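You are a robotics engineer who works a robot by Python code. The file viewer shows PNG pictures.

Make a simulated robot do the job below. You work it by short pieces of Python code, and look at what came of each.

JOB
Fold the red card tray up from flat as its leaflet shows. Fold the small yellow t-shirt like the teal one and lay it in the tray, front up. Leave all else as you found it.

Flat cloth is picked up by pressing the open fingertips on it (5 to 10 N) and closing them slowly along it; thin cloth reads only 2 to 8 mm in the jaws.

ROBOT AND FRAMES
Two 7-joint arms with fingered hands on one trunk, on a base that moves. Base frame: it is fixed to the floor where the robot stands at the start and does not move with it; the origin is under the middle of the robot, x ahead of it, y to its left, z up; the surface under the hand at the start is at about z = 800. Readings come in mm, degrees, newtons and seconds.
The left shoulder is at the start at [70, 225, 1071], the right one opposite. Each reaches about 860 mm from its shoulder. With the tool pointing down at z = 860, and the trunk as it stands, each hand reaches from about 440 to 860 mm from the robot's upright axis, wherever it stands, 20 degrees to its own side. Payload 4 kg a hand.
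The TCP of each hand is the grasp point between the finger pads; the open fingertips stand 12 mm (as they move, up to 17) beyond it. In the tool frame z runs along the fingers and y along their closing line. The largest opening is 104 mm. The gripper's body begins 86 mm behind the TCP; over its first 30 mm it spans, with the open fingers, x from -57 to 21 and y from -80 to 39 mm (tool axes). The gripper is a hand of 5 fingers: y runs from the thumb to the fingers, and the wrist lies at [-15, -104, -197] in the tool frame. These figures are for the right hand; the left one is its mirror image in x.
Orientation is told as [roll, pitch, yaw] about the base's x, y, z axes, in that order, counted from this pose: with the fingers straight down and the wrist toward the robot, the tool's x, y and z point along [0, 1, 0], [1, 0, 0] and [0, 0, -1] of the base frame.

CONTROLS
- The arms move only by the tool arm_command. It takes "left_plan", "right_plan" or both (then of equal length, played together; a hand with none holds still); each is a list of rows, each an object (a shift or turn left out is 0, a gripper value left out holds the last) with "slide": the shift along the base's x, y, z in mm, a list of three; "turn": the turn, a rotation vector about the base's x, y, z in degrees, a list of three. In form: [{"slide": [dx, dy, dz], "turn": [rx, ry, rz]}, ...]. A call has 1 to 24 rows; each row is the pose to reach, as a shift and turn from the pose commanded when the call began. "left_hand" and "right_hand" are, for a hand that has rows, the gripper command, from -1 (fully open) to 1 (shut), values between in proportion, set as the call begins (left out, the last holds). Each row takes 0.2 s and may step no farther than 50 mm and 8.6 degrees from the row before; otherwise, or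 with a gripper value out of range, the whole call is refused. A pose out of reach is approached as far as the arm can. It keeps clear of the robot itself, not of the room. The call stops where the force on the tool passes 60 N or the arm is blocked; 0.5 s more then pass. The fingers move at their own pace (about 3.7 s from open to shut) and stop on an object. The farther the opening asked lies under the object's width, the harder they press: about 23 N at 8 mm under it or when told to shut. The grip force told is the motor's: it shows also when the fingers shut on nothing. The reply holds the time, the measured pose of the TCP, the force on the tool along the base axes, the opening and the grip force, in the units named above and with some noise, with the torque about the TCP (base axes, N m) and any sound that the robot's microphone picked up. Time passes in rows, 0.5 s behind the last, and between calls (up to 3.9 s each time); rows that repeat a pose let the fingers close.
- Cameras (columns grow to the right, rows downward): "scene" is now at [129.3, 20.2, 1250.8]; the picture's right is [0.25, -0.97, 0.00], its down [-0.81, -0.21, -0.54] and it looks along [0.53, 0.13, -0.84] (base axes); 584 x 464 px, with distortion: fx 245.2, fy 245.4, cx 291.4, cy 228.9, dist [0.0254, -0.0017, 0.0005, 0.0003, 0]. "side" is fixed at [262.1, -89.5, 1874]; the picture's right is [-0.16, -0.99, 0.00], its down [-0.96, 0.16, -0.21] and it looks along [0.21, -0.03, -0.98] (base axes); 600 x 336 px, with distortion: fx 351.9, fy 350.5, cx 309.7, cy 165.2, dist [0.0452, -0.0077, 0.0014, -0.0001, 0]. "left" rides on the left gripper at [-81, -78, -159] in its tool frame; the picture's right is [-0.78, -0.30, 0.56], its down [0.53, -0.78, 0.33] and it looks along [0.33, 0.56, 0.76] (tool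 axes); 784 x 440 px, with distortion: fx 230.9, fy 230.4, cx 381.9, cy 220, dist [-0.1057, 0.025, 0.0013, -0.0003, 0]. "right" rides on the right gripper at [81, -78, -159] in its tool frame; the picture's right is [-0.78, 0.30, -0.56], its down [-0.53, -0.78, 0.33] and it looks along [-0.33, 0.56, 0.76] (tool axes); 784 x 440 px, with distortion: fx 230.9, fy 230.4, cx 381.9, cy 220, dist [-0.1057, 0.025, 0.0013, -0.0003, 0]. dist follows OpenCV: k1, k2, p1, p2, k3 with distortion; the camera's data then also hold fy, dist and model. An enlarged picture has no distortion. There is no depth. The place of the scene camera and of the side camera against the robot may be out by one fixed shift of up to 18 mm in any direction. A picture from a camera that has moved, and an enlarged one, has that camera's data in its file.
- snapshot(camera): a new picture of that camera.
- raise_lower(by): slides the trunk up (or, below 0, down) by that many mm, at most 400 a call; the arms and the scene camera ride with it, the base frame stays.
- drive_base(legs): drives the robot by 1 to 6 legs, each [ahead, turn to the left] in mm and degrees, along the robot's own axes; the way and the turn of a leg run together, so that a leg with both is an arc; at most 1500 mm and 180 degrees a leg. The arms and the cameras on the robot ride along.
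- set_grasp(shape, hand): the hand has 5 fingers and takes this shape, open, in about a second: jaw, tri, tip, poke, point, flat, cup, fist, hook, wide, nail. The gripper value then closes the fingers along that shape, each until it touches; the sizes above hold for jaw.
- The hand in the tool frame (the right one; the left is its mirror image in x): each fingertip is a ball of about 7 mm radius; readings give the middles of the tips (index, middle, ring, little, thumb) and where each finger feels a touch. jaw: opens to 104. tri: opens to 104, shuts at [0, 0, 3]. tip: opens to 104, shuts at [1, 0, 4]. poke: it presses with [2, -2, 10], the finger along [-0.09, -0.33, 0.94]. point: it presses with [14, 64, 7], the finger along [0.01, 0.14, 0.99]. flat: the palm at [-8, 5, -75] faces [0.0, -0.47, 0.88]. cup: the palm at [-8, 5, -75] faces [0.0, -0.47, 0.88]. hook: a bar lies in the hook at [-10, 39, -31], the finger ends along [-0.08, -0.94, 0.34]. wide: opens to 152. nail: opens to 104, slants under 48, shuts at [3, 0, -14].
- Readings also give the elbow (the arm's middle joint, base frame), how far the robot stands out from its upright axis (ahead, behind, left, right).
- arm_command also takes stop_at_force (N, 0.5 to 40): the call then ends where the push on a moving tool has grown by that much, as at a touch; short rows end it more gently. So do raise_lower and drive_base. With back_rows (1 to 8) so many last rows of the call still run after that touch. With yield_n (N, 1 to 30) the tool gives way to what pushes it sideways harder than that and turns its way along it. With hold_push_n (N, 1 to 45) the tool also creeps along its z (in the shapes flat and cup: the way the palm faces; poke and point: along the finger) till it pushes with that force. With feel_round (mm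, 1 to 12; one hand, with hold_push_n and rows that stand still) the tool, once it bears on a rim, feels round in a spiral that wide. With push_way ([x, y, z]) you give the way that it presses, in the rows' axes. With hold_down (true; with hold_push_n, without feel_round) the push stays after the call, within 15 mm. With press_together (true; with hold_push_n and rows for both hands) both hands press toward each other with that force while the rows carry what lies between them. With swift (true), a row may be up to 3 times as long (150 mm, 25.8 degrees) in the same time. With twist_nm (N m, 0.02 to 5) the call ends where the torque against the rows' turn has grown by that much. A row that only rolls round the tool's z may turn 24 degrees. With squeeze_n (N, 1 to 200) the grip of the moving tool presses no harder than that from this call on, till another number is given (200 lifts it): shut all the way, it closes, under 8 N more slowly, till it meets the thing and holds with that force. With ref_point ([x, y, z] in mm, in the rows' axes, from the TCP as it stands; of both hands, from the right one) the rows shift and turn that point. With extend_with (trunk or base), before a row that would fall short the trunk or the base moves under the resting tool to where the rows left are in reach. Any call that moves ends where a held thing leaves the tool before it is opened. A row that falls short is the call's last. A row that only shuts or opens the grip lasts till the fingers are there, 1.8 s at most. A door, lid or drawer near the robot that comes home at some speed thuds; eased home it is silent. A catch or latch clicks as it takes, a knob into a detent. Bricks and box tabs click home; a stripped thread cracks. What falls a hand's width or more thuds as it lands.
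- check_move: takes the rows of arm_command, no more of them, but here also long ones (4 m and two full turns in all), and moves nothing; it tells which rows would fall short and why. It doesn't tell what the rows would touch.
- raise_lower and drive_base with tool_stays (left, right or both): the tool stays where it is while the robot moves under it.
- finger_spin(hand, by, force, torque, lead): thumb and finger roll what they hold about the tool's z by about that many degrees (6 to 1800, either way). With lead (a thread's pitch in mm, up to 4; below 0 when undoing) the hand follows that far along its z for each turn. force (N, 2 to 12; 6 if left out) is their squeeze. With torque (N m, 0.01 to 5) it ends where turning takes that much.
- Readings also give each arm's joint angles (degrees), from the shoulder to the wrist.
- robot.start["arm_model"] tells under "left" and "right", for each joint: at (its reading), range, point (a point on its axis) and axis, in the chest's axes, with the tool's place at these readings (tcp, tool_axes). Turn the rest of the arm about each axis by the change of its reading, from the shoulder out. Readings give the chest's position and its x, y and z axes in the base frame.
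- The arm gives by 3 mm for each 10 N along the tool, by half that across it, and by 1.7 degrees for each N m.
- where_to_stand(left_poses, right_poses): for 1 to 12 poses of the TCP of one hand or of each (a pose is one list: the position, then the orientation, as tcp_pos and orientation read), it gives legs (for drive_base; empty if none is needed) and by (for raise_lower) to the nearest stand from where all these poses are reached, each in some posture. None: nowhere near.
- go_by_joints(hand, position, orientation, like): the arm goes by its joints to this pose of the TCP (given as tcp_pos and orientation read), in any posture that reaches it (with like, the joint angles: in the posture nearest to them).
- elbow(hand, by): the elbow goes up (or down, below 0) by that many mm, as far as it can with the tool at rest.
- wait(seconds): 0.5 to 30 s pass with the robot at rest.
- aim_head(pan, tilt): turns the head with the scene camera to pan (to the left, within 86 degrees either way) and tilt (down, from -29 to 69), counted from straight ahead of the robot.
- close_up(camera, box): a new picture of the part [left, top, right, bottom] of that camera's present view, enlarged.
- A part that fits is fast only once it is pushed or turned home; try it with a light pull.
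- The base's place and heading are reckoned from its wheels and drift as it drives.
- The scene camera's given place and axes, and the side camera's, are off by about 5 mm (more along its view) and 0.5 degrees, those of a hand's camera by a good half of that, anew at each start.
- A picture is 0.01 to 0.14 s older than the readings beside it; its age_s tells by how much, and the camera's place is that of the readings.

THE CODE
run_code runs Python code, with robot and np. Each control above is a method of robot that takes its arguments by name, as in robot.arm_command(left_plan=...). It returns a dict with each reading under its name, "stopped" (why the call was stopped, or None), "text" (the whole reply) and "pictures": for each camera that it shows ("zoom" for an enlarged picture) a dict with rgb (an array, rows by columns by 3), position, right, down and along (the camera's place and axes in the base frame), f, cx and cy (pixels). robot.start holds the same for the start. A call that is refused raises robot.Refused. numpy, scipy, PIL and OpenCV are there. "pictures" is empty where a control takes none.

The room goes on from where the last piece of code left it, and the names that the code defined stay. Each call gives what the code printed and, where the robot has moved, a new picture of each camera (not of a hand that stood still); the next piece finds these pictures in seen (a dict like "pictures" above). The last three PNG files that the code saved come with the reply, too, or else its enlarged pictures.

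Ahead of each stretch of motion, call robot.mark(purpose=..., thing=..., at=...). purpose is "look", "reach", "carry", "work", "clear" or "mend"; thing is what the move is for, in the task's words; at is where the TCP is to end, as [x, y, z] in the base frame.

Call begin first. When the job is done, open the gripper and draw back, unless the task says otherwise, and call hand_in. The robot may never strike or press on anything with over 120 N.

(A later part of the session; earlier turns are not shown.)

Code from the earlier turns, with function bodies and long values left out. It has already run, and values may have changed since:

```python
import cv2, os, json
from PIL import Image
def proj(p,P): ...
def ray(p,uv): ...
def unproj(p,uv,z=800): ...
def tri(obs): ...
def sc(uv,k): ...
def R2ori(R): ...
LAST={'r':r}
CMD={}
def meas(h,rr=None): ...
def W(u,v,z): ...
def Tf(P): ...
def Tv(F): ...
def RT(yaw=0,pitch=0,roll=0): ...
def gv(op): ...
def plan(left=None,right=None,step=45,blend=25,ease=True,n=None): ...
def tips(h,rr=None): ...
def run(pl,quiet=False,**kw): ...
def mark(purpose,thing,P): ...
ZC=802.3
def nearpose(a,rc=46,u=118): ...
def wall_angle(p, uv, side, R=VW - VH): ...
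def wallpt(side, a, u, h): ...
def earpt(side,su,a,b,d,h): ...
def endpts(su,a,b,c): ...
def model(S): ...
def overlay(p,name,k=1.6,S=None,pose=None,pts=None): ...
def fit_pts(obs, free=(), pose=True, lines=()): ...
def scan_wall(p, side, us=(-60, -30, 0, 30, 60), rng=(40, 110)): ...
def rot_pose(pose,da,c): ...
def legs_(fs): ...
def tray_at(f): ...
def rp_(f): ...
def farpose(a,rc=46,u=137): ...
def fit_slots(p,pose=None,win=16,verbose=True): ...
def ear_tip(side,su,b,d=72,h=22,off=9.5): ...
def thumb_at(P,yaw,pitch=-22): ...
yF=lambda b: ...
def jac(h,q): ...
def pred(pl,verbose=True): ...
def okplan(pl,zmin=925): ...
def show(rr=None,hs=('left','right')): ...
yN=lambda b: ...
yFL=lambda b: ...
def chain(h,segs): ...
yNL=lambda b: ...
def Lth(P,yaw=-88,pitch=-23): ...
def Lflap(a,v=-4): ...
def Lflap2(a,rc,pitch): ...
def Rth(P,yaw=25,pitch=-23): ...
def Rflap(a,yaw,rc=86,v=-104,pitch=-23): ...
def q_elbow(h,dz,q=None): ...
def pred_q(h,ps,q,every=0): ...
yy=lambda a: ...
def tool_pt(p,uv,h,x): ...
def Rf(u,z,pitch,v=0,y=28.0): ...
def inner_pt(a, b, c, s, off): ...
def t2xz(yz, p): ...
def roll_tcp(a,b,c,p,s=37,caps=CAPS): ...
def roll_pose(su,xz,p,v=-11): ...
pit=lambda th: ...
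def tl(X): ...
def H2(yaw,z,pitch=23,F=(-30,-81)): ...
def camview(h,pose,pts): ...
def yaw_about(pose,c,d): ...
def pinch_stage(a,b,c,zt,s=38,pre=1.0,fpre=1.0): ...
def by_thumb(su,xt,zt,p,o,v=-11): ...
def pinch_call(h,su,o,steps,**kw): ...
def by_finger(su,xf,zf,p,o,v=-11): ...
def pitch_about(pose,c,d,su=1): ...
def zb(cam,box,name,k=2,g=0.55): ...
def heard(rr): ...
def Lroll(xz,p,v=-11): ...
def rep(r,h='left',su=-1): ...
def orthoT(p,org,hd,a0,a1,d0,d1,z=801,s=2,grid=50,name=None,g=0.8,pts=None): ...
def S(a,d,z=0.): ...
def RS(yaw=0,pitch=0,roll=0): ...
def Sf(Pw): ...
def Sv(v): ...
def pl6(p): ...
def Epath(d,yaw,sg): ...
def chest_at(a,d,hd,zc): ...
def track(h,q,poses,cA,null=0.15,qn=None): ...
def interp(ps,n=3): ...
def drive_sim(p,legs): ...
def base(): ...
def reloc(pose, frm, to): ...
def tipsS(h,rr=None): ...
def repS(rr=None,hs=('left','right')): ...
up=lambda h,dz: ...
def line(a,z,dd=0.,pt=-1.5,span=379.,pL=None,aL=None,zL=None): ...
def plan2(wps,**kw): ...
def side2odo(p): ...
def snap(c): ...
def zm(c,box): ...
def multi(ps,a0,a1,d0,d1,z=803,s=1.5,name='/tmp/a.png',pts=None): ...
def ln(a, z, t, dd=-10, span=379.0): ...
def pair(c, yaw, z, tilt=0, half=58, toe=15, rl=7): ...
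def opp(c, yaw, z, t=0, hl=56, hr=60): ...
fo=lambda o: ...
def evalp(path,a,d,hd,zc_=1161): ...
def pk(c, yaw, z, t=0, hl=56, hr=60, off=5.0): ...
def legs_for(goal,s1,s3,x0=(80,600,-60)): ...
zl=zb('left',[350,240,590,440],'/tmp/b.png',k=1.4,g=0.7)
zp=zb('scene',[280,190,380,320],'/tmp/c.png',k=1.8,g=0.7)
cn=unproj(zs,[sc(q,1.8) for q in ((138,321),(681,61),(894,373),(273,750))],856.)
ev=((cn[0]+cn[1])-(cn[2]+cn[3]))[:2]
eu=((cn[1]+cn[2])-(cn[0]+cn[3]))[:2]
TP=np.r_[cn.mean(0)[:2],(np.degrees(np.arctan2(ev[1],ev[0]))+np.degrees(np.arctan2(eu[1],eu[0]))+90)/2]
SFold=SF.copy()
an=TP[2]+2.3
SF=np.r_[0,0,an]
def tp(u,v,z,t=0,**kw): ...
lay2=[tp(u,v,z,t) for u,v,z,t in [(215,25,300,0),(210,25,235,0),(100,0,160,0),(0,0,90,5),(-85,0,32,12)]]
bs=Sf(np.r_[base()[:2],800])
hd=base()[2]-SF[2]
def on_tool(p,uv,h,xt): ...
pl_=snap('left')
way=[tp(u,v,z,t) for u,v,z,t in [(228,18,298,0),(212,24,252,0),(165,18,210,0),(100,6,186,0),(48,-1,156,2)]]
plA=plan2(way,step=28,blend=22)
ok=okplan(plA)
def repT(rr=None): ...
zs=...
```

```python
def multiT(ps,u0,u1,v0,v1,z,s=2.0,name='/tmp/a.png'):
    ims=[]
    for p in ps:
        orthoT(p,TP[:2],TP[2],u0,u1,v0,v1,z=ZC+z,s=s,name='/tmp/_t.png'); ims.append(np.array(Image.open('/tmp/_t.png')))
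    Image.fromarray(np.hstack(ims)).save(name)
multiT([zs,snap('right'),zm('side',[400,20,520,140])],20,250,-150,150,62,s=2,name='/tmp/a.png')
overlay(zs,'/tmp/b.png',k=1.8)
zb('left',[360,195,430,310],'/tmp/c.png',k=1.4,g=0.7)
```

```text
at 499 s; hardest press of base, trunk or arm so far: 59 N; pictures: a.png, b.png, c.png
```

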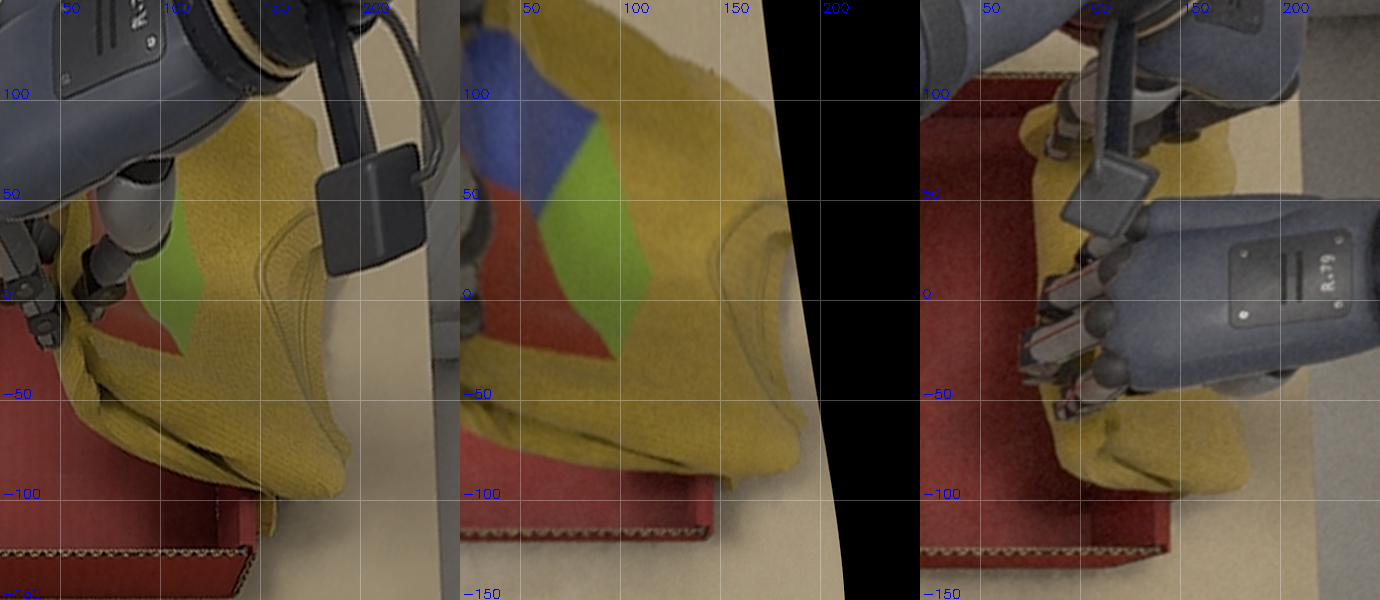

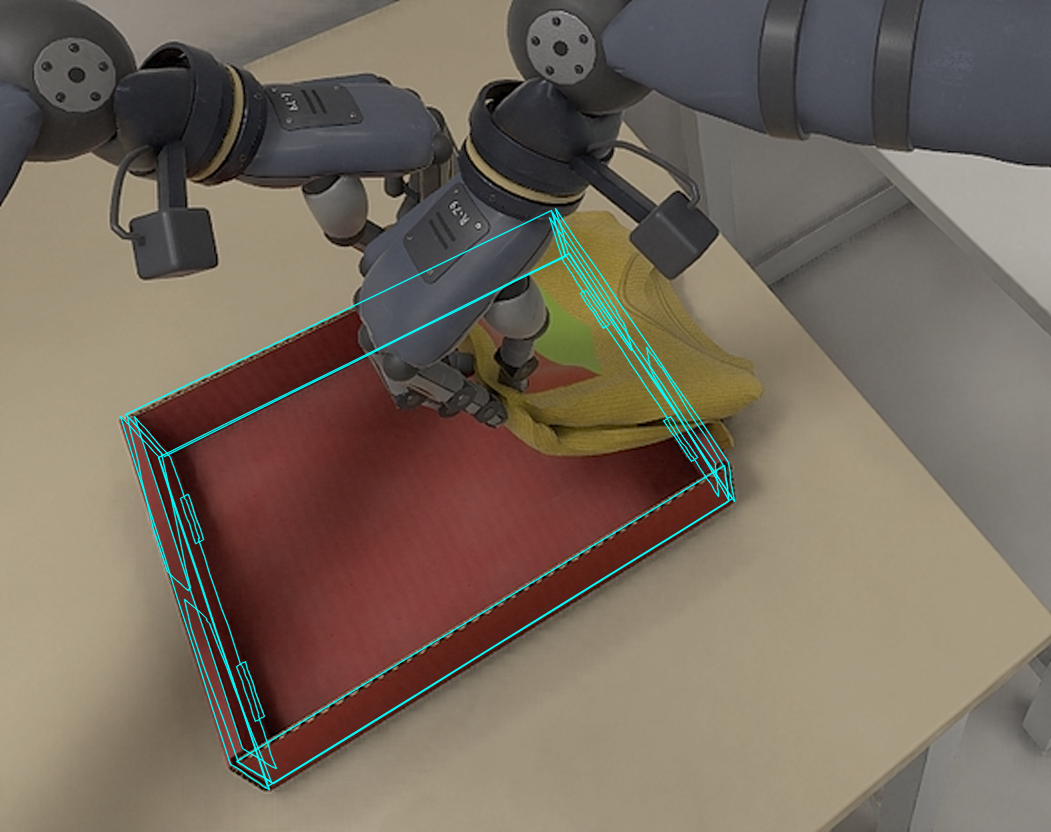

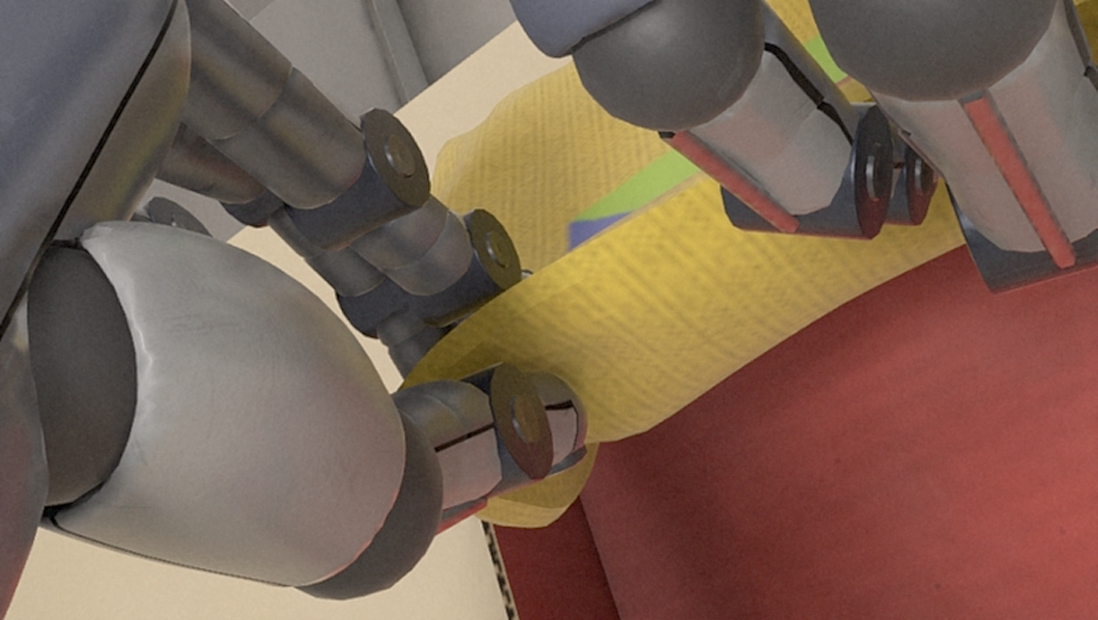

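```python
way=[tp(u,v,z,t) for u,v,z,t in [(0,-2,112,3),(-48,-2,76,5),(-84,-2,50,7)]]
plA=plan2(way,step=20,blend=15)
ok=okplan(plA); print(len(plA['left']),ok)
if ok:
    r=run(plA,quiet=True); repT()
    zs=zb('scene',[115,200,305,370],'/tmp/a.png',k=1.8,g=0.7); zb('right',[200,150,520,440],'/tmp/b.png',k=1.4,g=0.7); zb('left',[280,100,600,420],'/tmp/c.png',k=1.4,g=0.7)
```

```text
forecast left elbow z min/max 1123.0 1158.0 end [ 316. -195. 1123.] q2 max 43.0 q end [ 41.  43. -58.  72. 103. -50. -70.]
 forecast right elbow z min/max 1139.0 1177.0 end [ 313. -809. 1139.] q2 max 16.0 q end [ 59.  -7. -91.  57.  87. -54. -52.]
10 True
left tcp [-79.7  54.5  50.3] open 0.0 grip 23.1 F [ 1.2 -0.1 -0.5] idx [-75.2  48.7  45.8] little [-80.6  97.3  61.6] th [-92.3  51.2  44.8] touch None
right tcp [-90.1 -61.8  49.5] open 0.0 grip 22.9 F [ 1.5  1.6 -0.8] idx [-89.1 -68.4  46.6] little [-93.6 -19.9  61.7] th [-75.7 -56.8  47.5] touch None
stop None []
at 501 s; hardest press of base, trunk or arm so far: 59 N; pictures: scene, right, left, side, a.png, b.png, c.png
```

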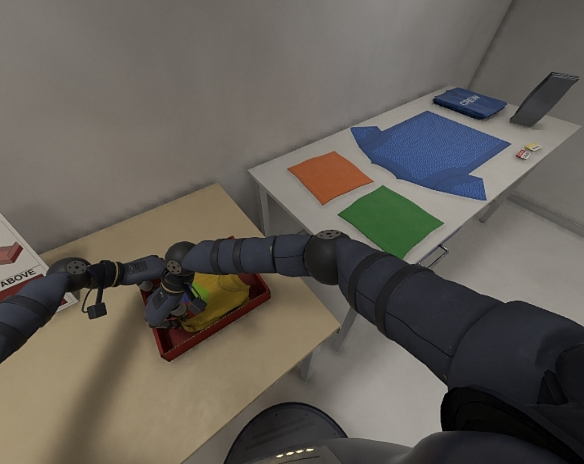

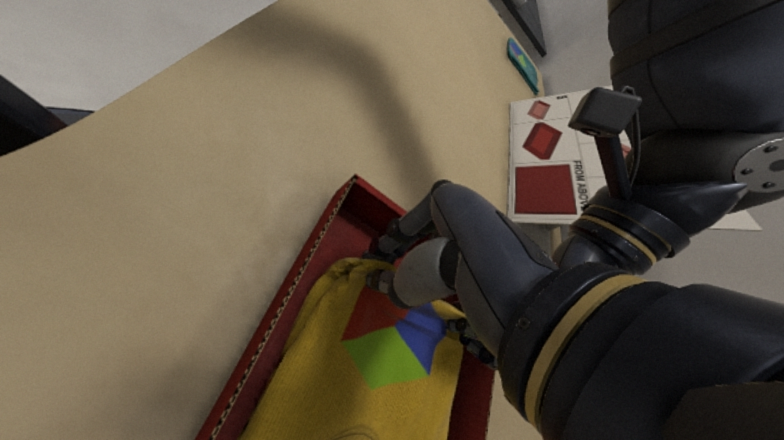

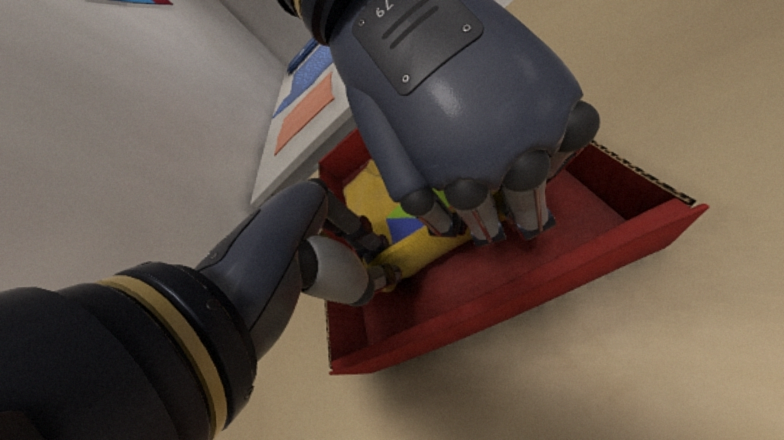

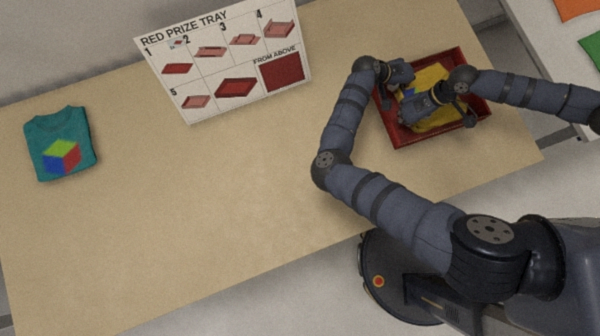

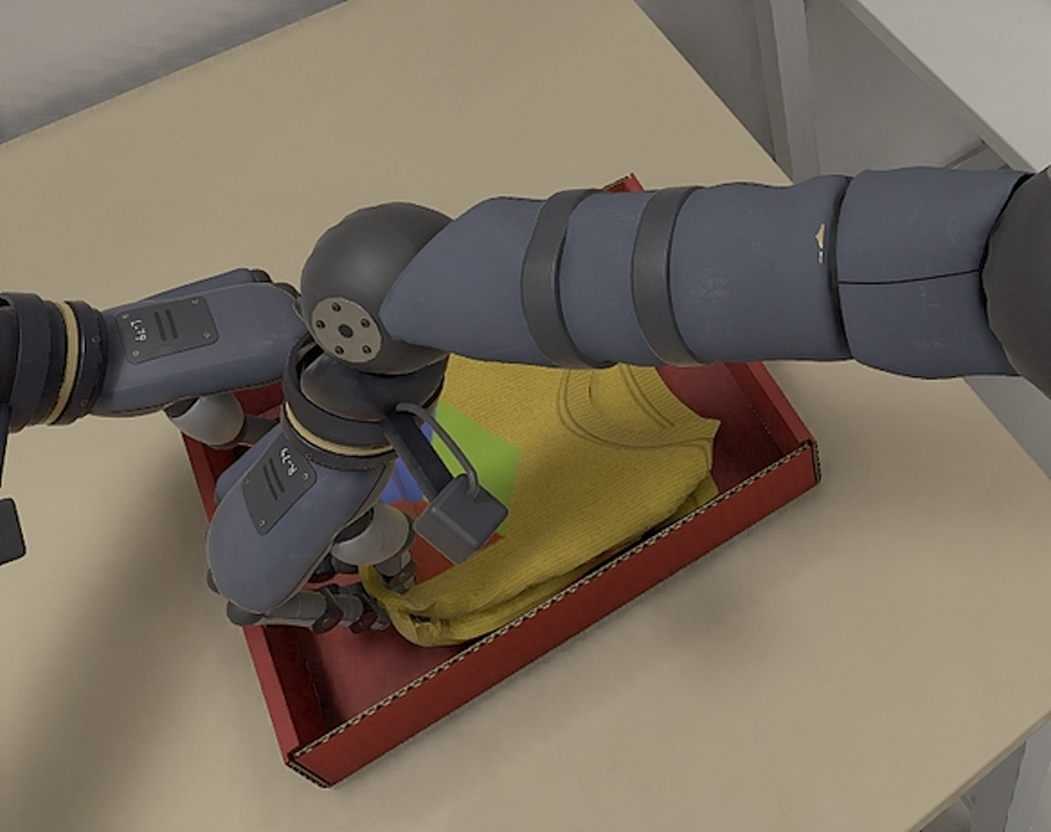

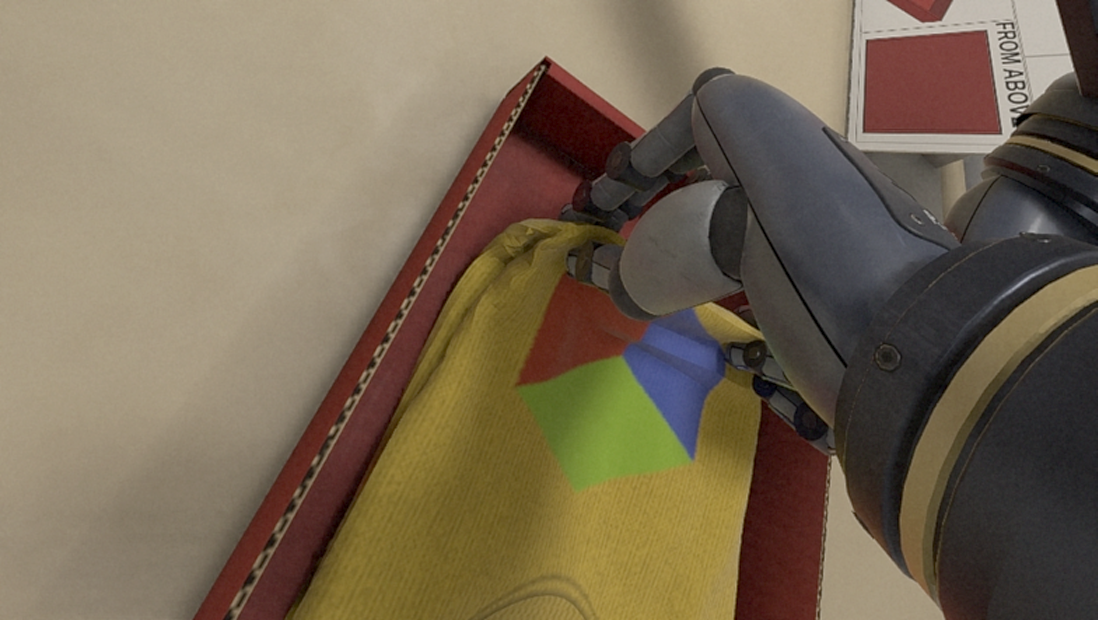

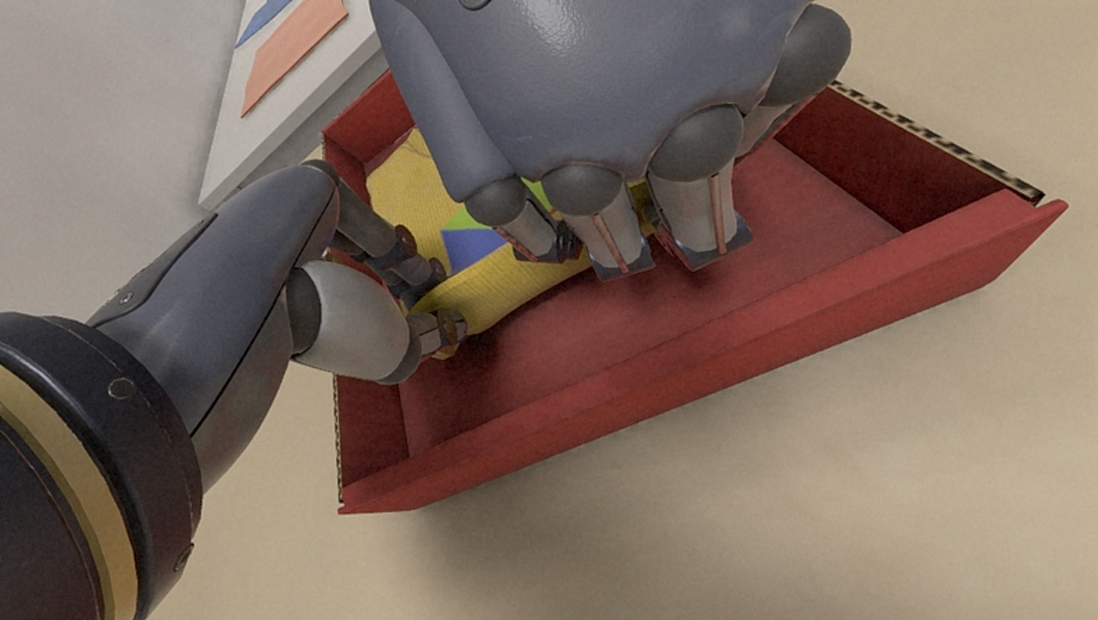

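```python
def tp2(u,v,z,tL,tR): return tp(u,v,z,tL)[0],tp(u,v,z,tR)[1]
ws=[tp2(-85.5,-2,42,10,7),tp2(-86.5,-2,34,13,6.5),tp2(-87,-2,29,15,6)]
plA={'left':[w[0] for w in ws],'right':[w[1] for w in ws]}
ws2=[tp2(-86.5,-2,30,15,6),tp2(-86,-2,32,15,6),tp2(-86,-2,36,15,6),tp2(-89,-2,44,15,6),tp2(-98,-2,56,15,6),tp2(-108,-2,74,13,6),tp2(-114,-2,100,10,5)]
plB={'left':[w[0] for w in ws2],'right':[w[1] for w in ws2]}
ok=okplan({h:plA[h]+plB[h] for h in plA}); print(ok)
if ok:
    r=run(plA,quiet=True); repT()
    zb('left',[280,100,600,420],'/tmp/c.png',k=1.4,g=0.7)
    if not r['stopped']:
        mark('clear','yellow t-shirt in the tray',plB['right'][-1][0])
        r=run(plB,quiet=True,left_hand=gv(24),right_hand=gv(24)); repT()
    zs=zb('scene',[115,200,305,370],'/tmp/a.png',k=1.8,g=0.7); zb('right',[200,150,520,440],'/tmp/b.png',k=1.4,g=0.7)
```

```text
forecast left elbow z min/max 1099.0 1142.0 end [ 300. -162. 1142.] q2 max 50.0 q end [ 40.  50. -53.  79. 107. -54. -70.]
 forecast right elbow z min/max 1128.0 1158.0 end [ 323. -803. 1158.] q2 max -7.0 q end [ 63.  -8. -89.  62.  87. -56. -46.]
True
left tcp [-82.5  54.1  30.9] open 0.0 grip 23.2 F [1.2 0.1 0.5] idx [-76.7  48.7  27.4] little [-84.9  96.8  42.2] th [-94.2  50.8  23.7] touch None
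right tcp [-93.1 -61.7  28.8] open 0.0 grip 22.9 F [0.4 0.4 0.4] idx [-92.7 -68.5  26.3] little [-96.3 -19.8  41. ] th [-78.6 -56.8  26.6] touch None
stop None []
left tcp [-109.5   53.8  101.4] open 26.2 grip 0.2 F [-0.6 -0.3 -2. ] idx [-90.3  48.7 101.1] little [-91.1  97.2 117.3] th [-128.6   53.2   94.5] touch None
right tcp [-119.5  -62.3   99.9] open 25.8 grip 0.1 F [ 1.5 -0.5 -0.7] idx [-137.7  -68.1   95.3] little [-141.8  -19.1  111.1] th [-99.5 -62.   98.1] touch None
stop None []
at 504 s; hardest press of base, trunk or arm so far: 59 N; pictures: scene, right, left, side, c.png, a.png, b.png
```

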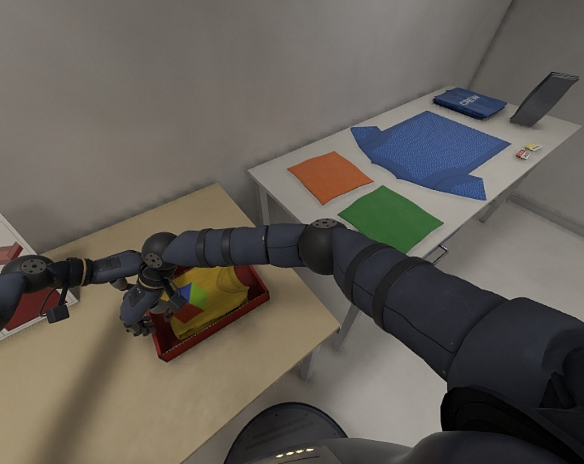

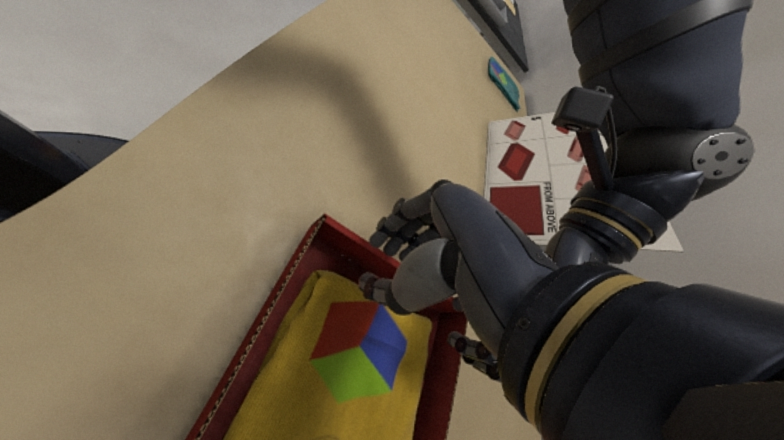

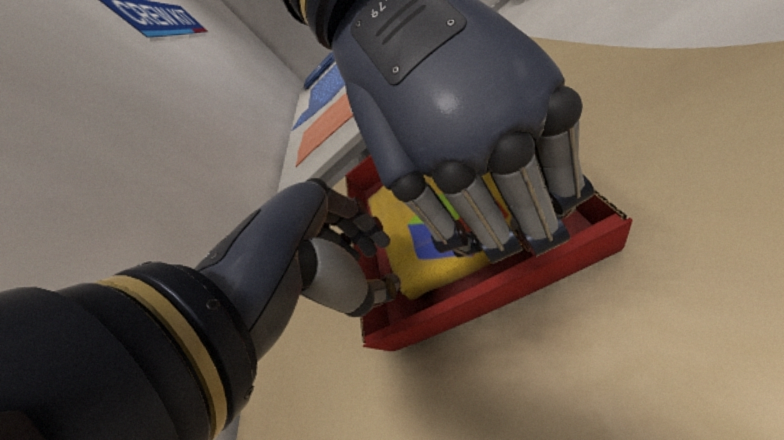

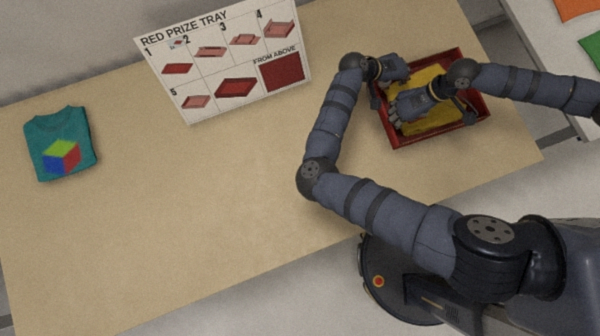

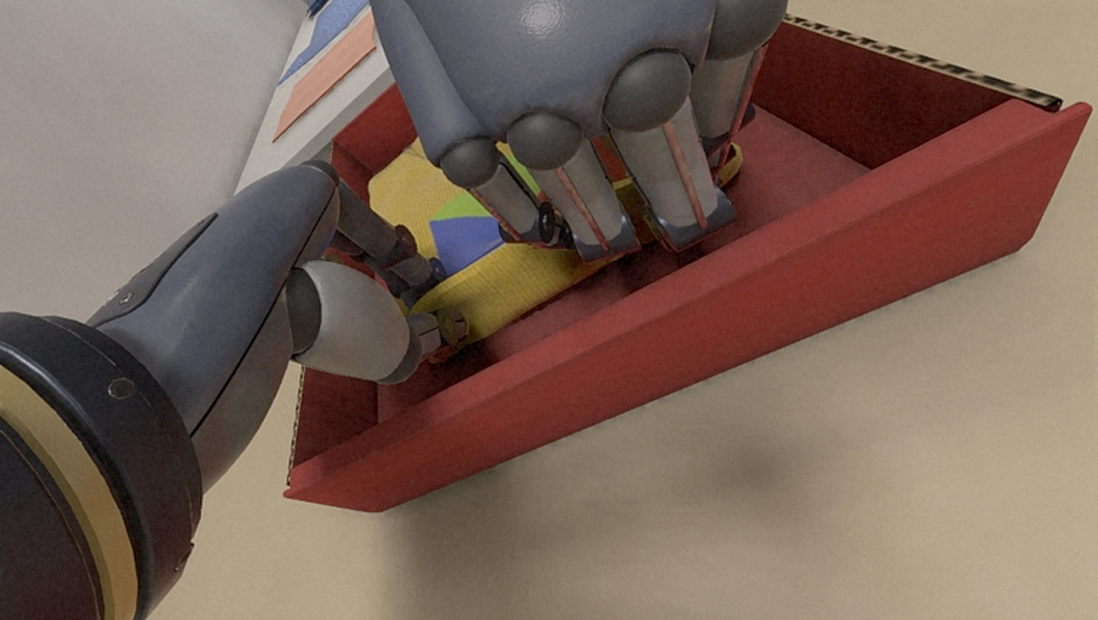

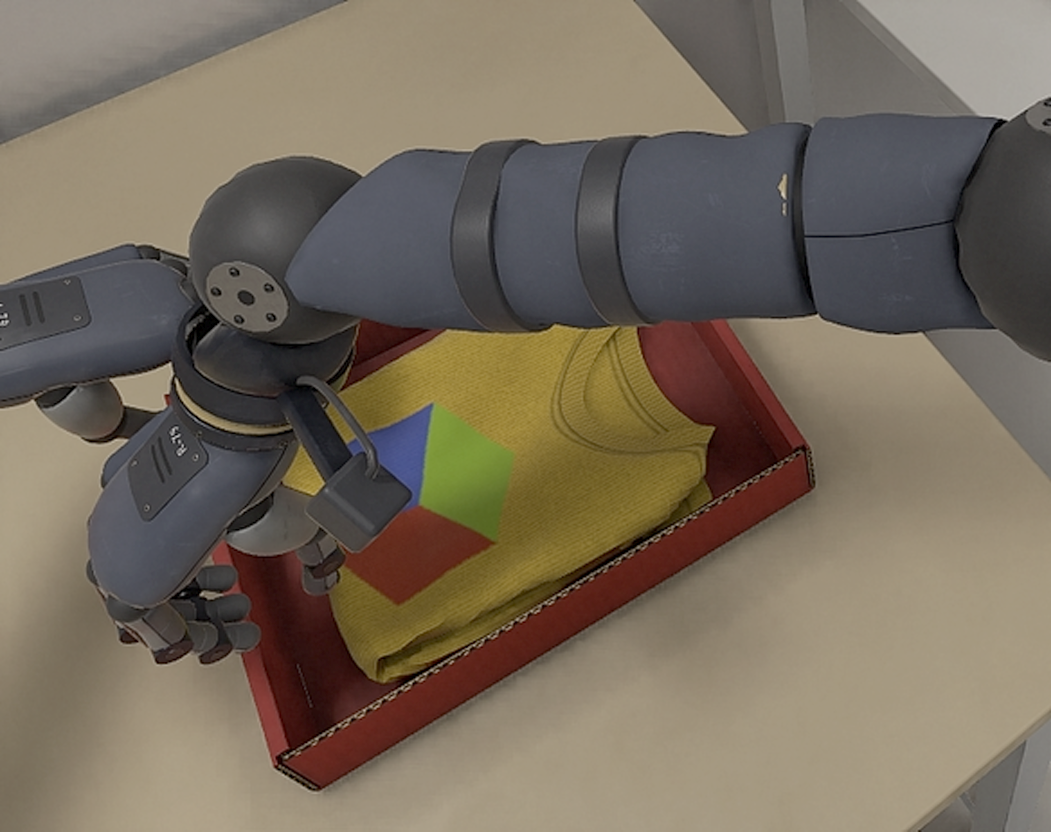

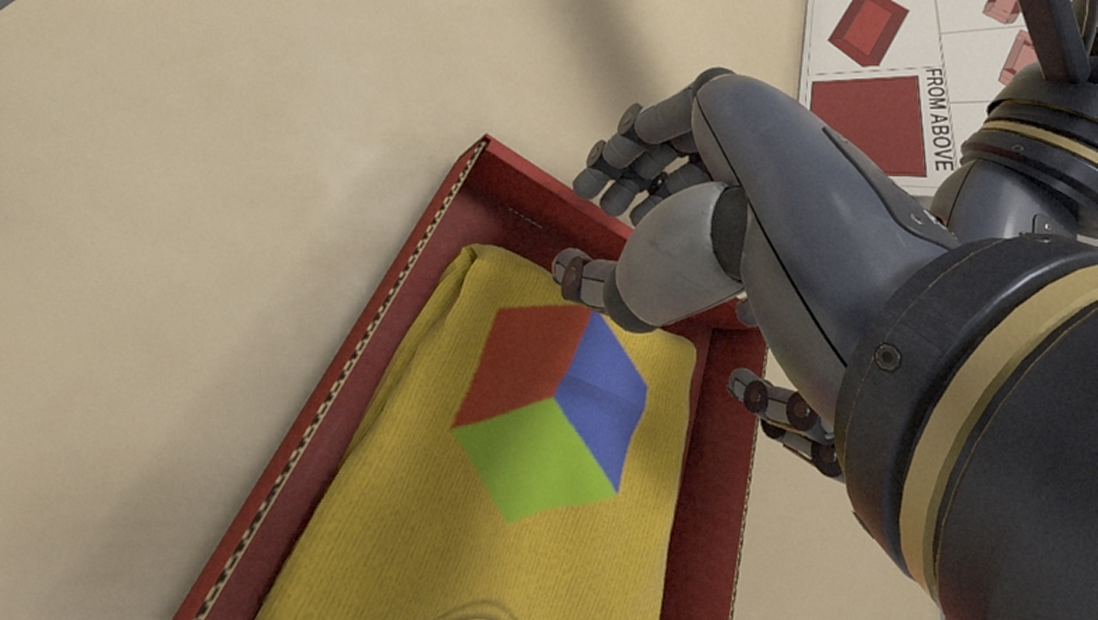

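```python
eL=(W(-300,-130,190),RT(-80,-2)); eR=(W(260,-190,190),RT(75,0))
plA=plan(left=[(W(-150,40,150),RT(-90,-8)),eL],right=[(W(-80,-100,160),RT(88,3)),eR],blend=35)
ok=okplan(plA); print(len(plA['left']),ok)
if ok:
    mark('clear','tray with the folded shirt',eR[0])
    r=run(plA,quiet=True,left_hand=-1.0,right_hand=-1.0); repT()
    zs=zb('scene',[125,225,285,370],'/tmp/a.png',k=1.8,g=0.7)
    zd=zm('side',[350,30,510,160])
    orthoT(zd,TP[:2],TP[2],-180,180,-150,150,z=ZC+16,s=3,name='/tmp/b.png')
```

```text
forecast left elbow z min/max 1152.0 1384.0 end [ 136.  -54. 1384.] q2 max 107.0 q end [ 26. 107. -65. 125. 135. -28. -80.]
 forecast right elbow z min/max 1166.0 1235.0 end [  133. -1123.  1235.] q2 max 62.0 q end [ 64.  62. -79. 109. 105. -59. -57.]
11 True
left tcp [-300.8 -130.   190.3] open 97.1 grip 0.0 F [ 1.1  0.6 -3. ] idx [-243.4 -126.3  189.5] little [-254.   -78.4  212.2] th [-358.8 -139.6  185.8] touch None
right tcp [ 259.5 -190.5  190.4] open 94.6 grip 0.1 F [ 2.2 -0.6 -1.9] idx [ 201.3 -180.6  188.5] little [ 217.7 -135.8  208.7] th [ 316.8 -206.   188.7] touch None
stop None []
at 508 s; hardest press of base, trunk or arm so far: 59 N; pictures: scene, right, left, side, a.png, b.png
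```

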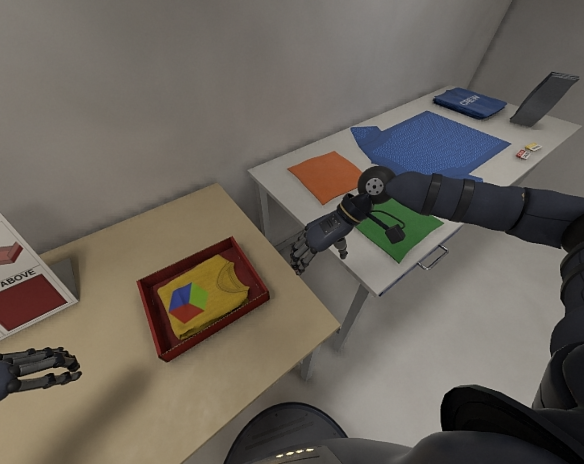

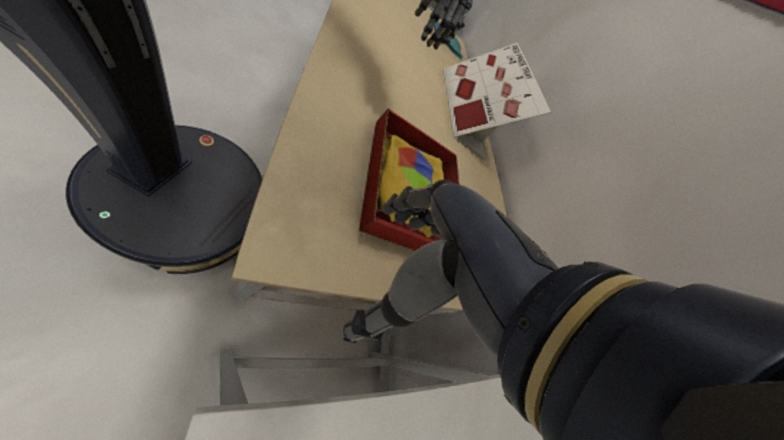

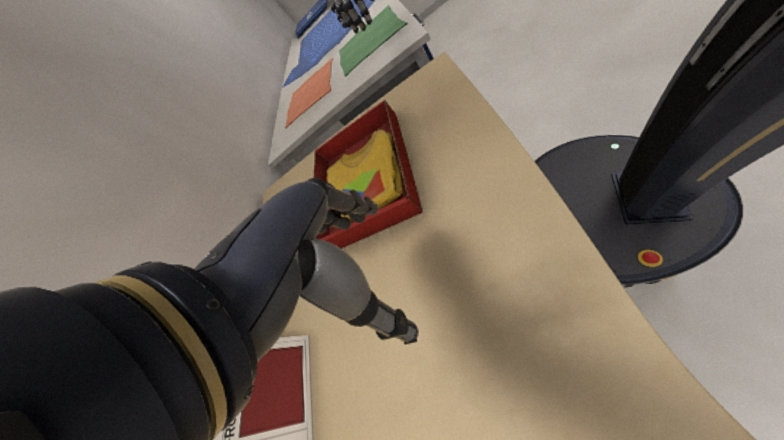

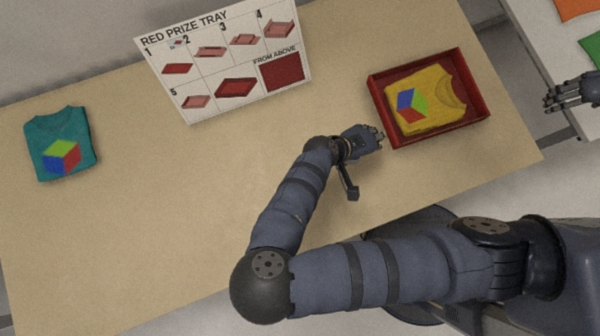

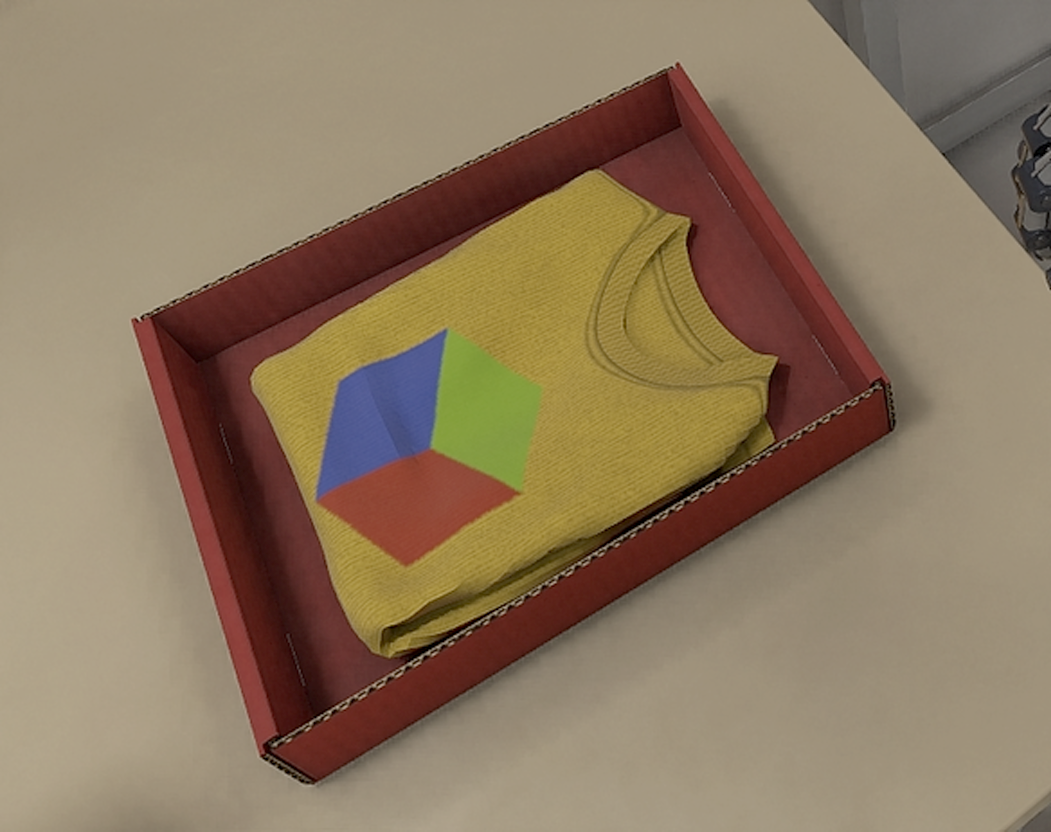

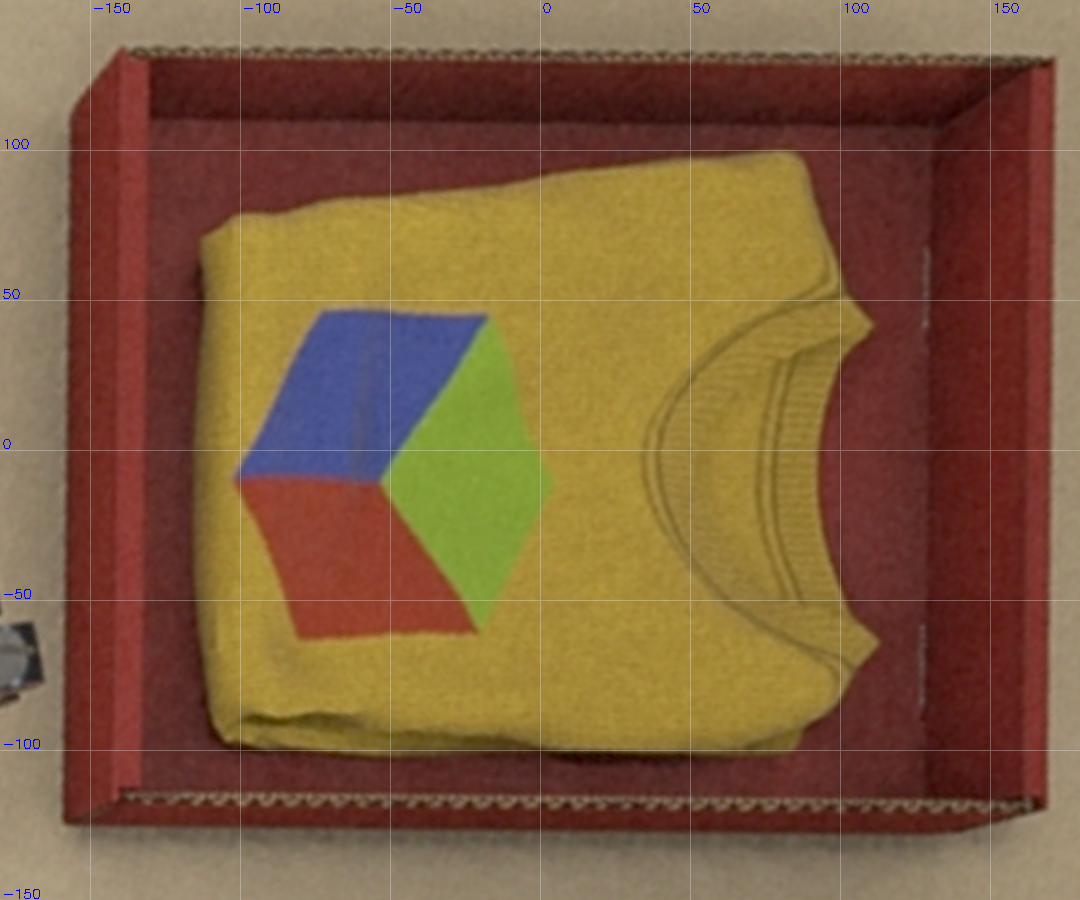

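```python
def side_uv(px): return proj(zd,W(px[0]/3-180,150-px[1]/3,16))[0]
for nm,a,b in (('logo centre',(431,449),(382,481)),('logo bottom',(317,498),(235,479)),('logo top',(541,392),(553,484)),('blue/green',(447,329),(489,316)),('red/green',(522,492),(480,633)),('red low',(408,566),(299,639)),('blue low',(340,381),(322,312)),('collar far',(690,217),(874,324)),('collar near',(779,358),(879,642)),('tray corner',(679,65),(1055,60)),('tray corner2',(134,321),(122,49))):
    X,e=tri([(zs,sc(a,1.8)),(zd,side_uv(b))]); print(nm,Tf(X).round(),e)
zb('right',[355,100,475,255],'/tmp/a.png',k=1.5,g=0.7); zb('left',[305,95,430,250],'/tmp/b.png',k=1.5,g=0.7)
# before/after of the rest of the table, from the fixed camera
s0=robot.start['pictures']['side']['rgb']; s1=robot.snapshot(camera='side')['pictures']['side']['rgb']
Image.fromarray(cv2.resize(np.vstack([s0,s1]),None,fx=1.5,fy=1.5,interpolation=cv2.INTER_CUBIC)).save('/tmp/c.png')
```

```text
logo centre [-55. -12.  20.] [0.3, 0.3]
logo bottom [-107.  -13.   32.] [0.8, 0.8]
logo top [  2. -13.  19.] [0.7, 0.7]
blue/green [-24.  39.  32.] [0.0, 0.0]
red/green [-26. -64.  29.] [0.4, 0.4]
red low [-83. -64.  24.] [0.3, 0.3]
blue low [-79.  41.  33.] [0.3, 0.3]
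collar far [112.  42.  15.] [0.0, 0.0]
collar near [111. -65.  18.] [0.1, 0.1]
tray corner [147. 114.  54.] [0.6, 0.6]
tray corner2 [-151.  119.   52.] [0.1, 0.1]
at 512 s; hardest press of base, trunk or arm so far: 59 N; pictures: a.png, b.png, c.png
```

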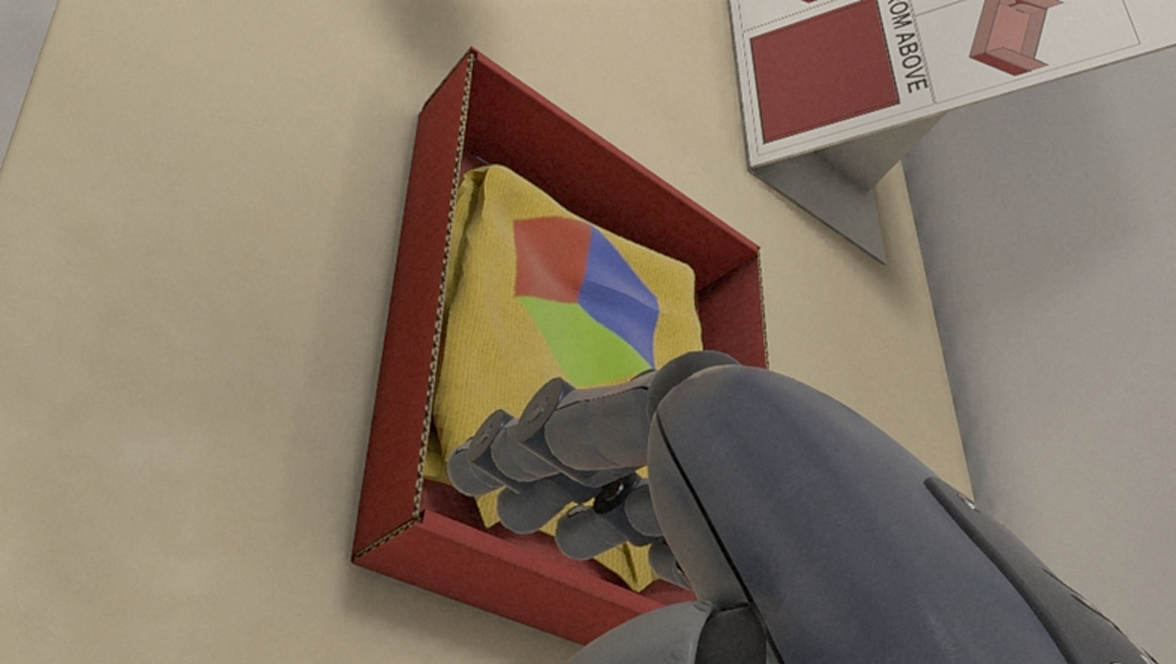

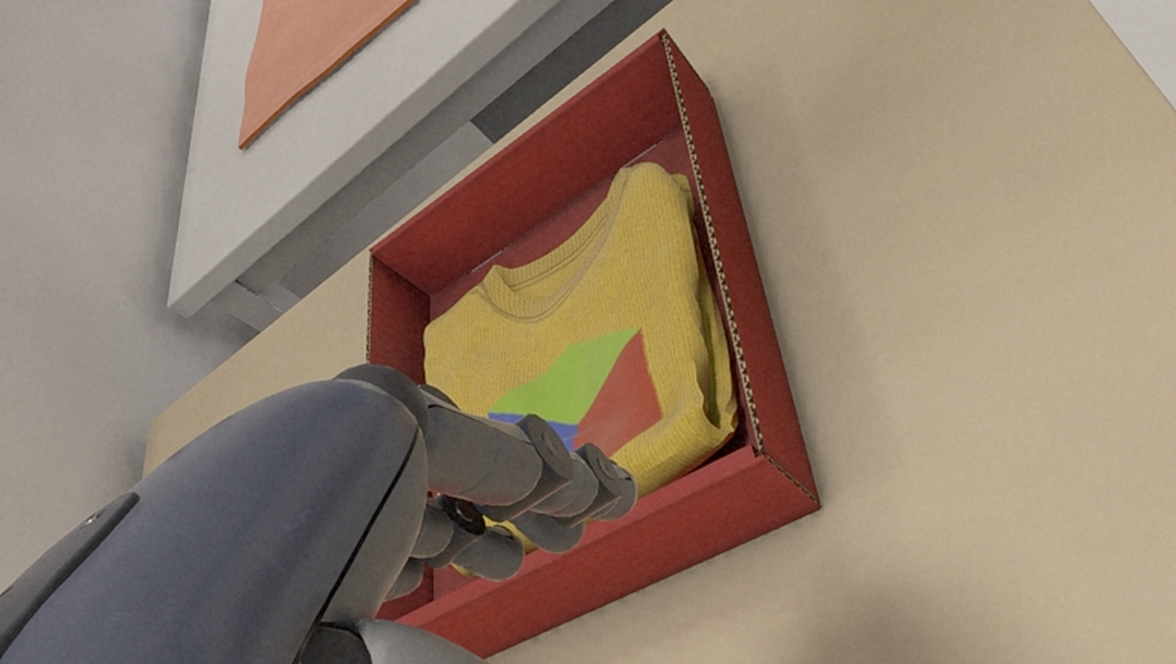

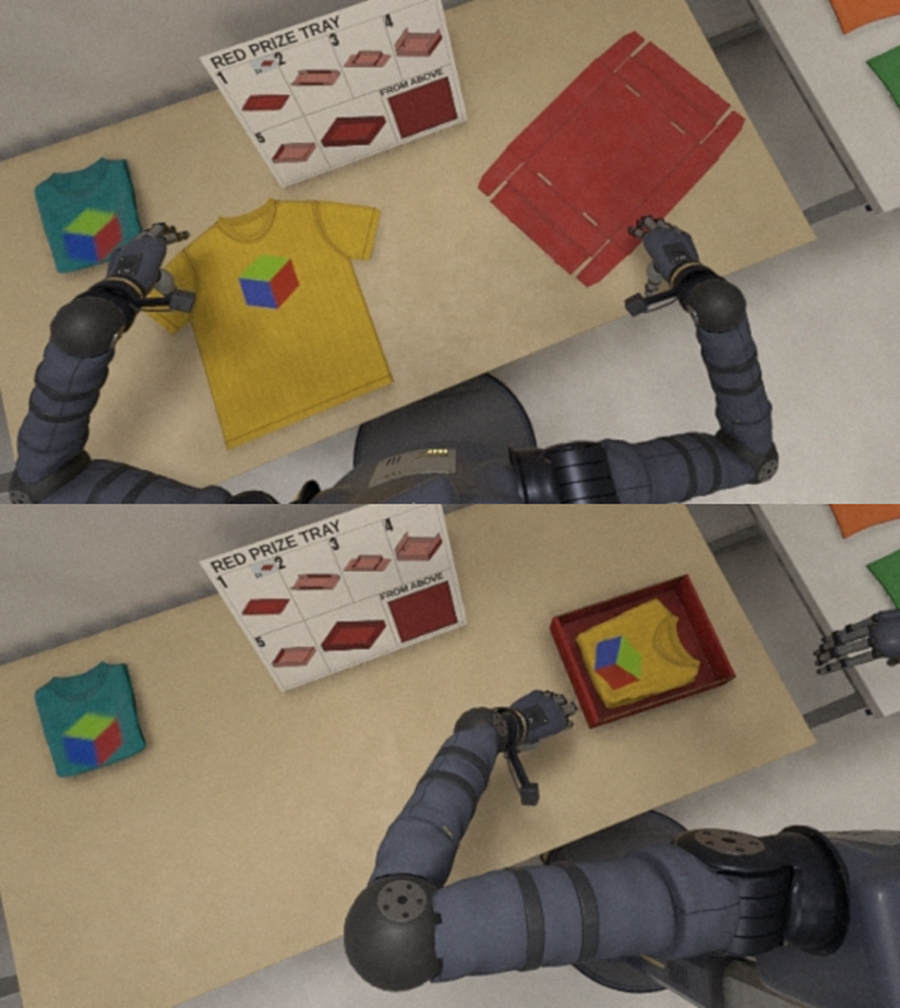

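```python
zb('scene',[330,190,500,320],'/tmp/a.png',k=1.6,g=0.7)
a=cv2.resize(s0[0:190,470:600],None,fx=4,fy=4,interpolation=cv2.INTER_CUBIC); b=cv2.resize(s1[0:190,470:600],None,fx=4,fy=4,interpolation=cv2.INTER_CUBIC)
Image.fromarray((255*(np.hstack([a,b])/255.)**0.7).astype(np.uint8)).save('/tmp/b.png')
sc0=robot.start['pictures']; print(sc0.keys())
Image.fromarray(cv2.resize(sc0['scene']['rgb'],None,fx=1.6,fy=1.6,interpolation=cv2.INTER_CUBIC)).save('/tmp/c.png')
print(LAST['r']['hardest press of base, trunk or arm so far'],LAST['r']['stops so far'])
```

```text
dict_keys(['scene', 'right', 'left', 'side'])
59 N 1
at 514 s; hardest press of base, trunk or arm so far: 59 N; pictures: a.png, b.png, c.png
```

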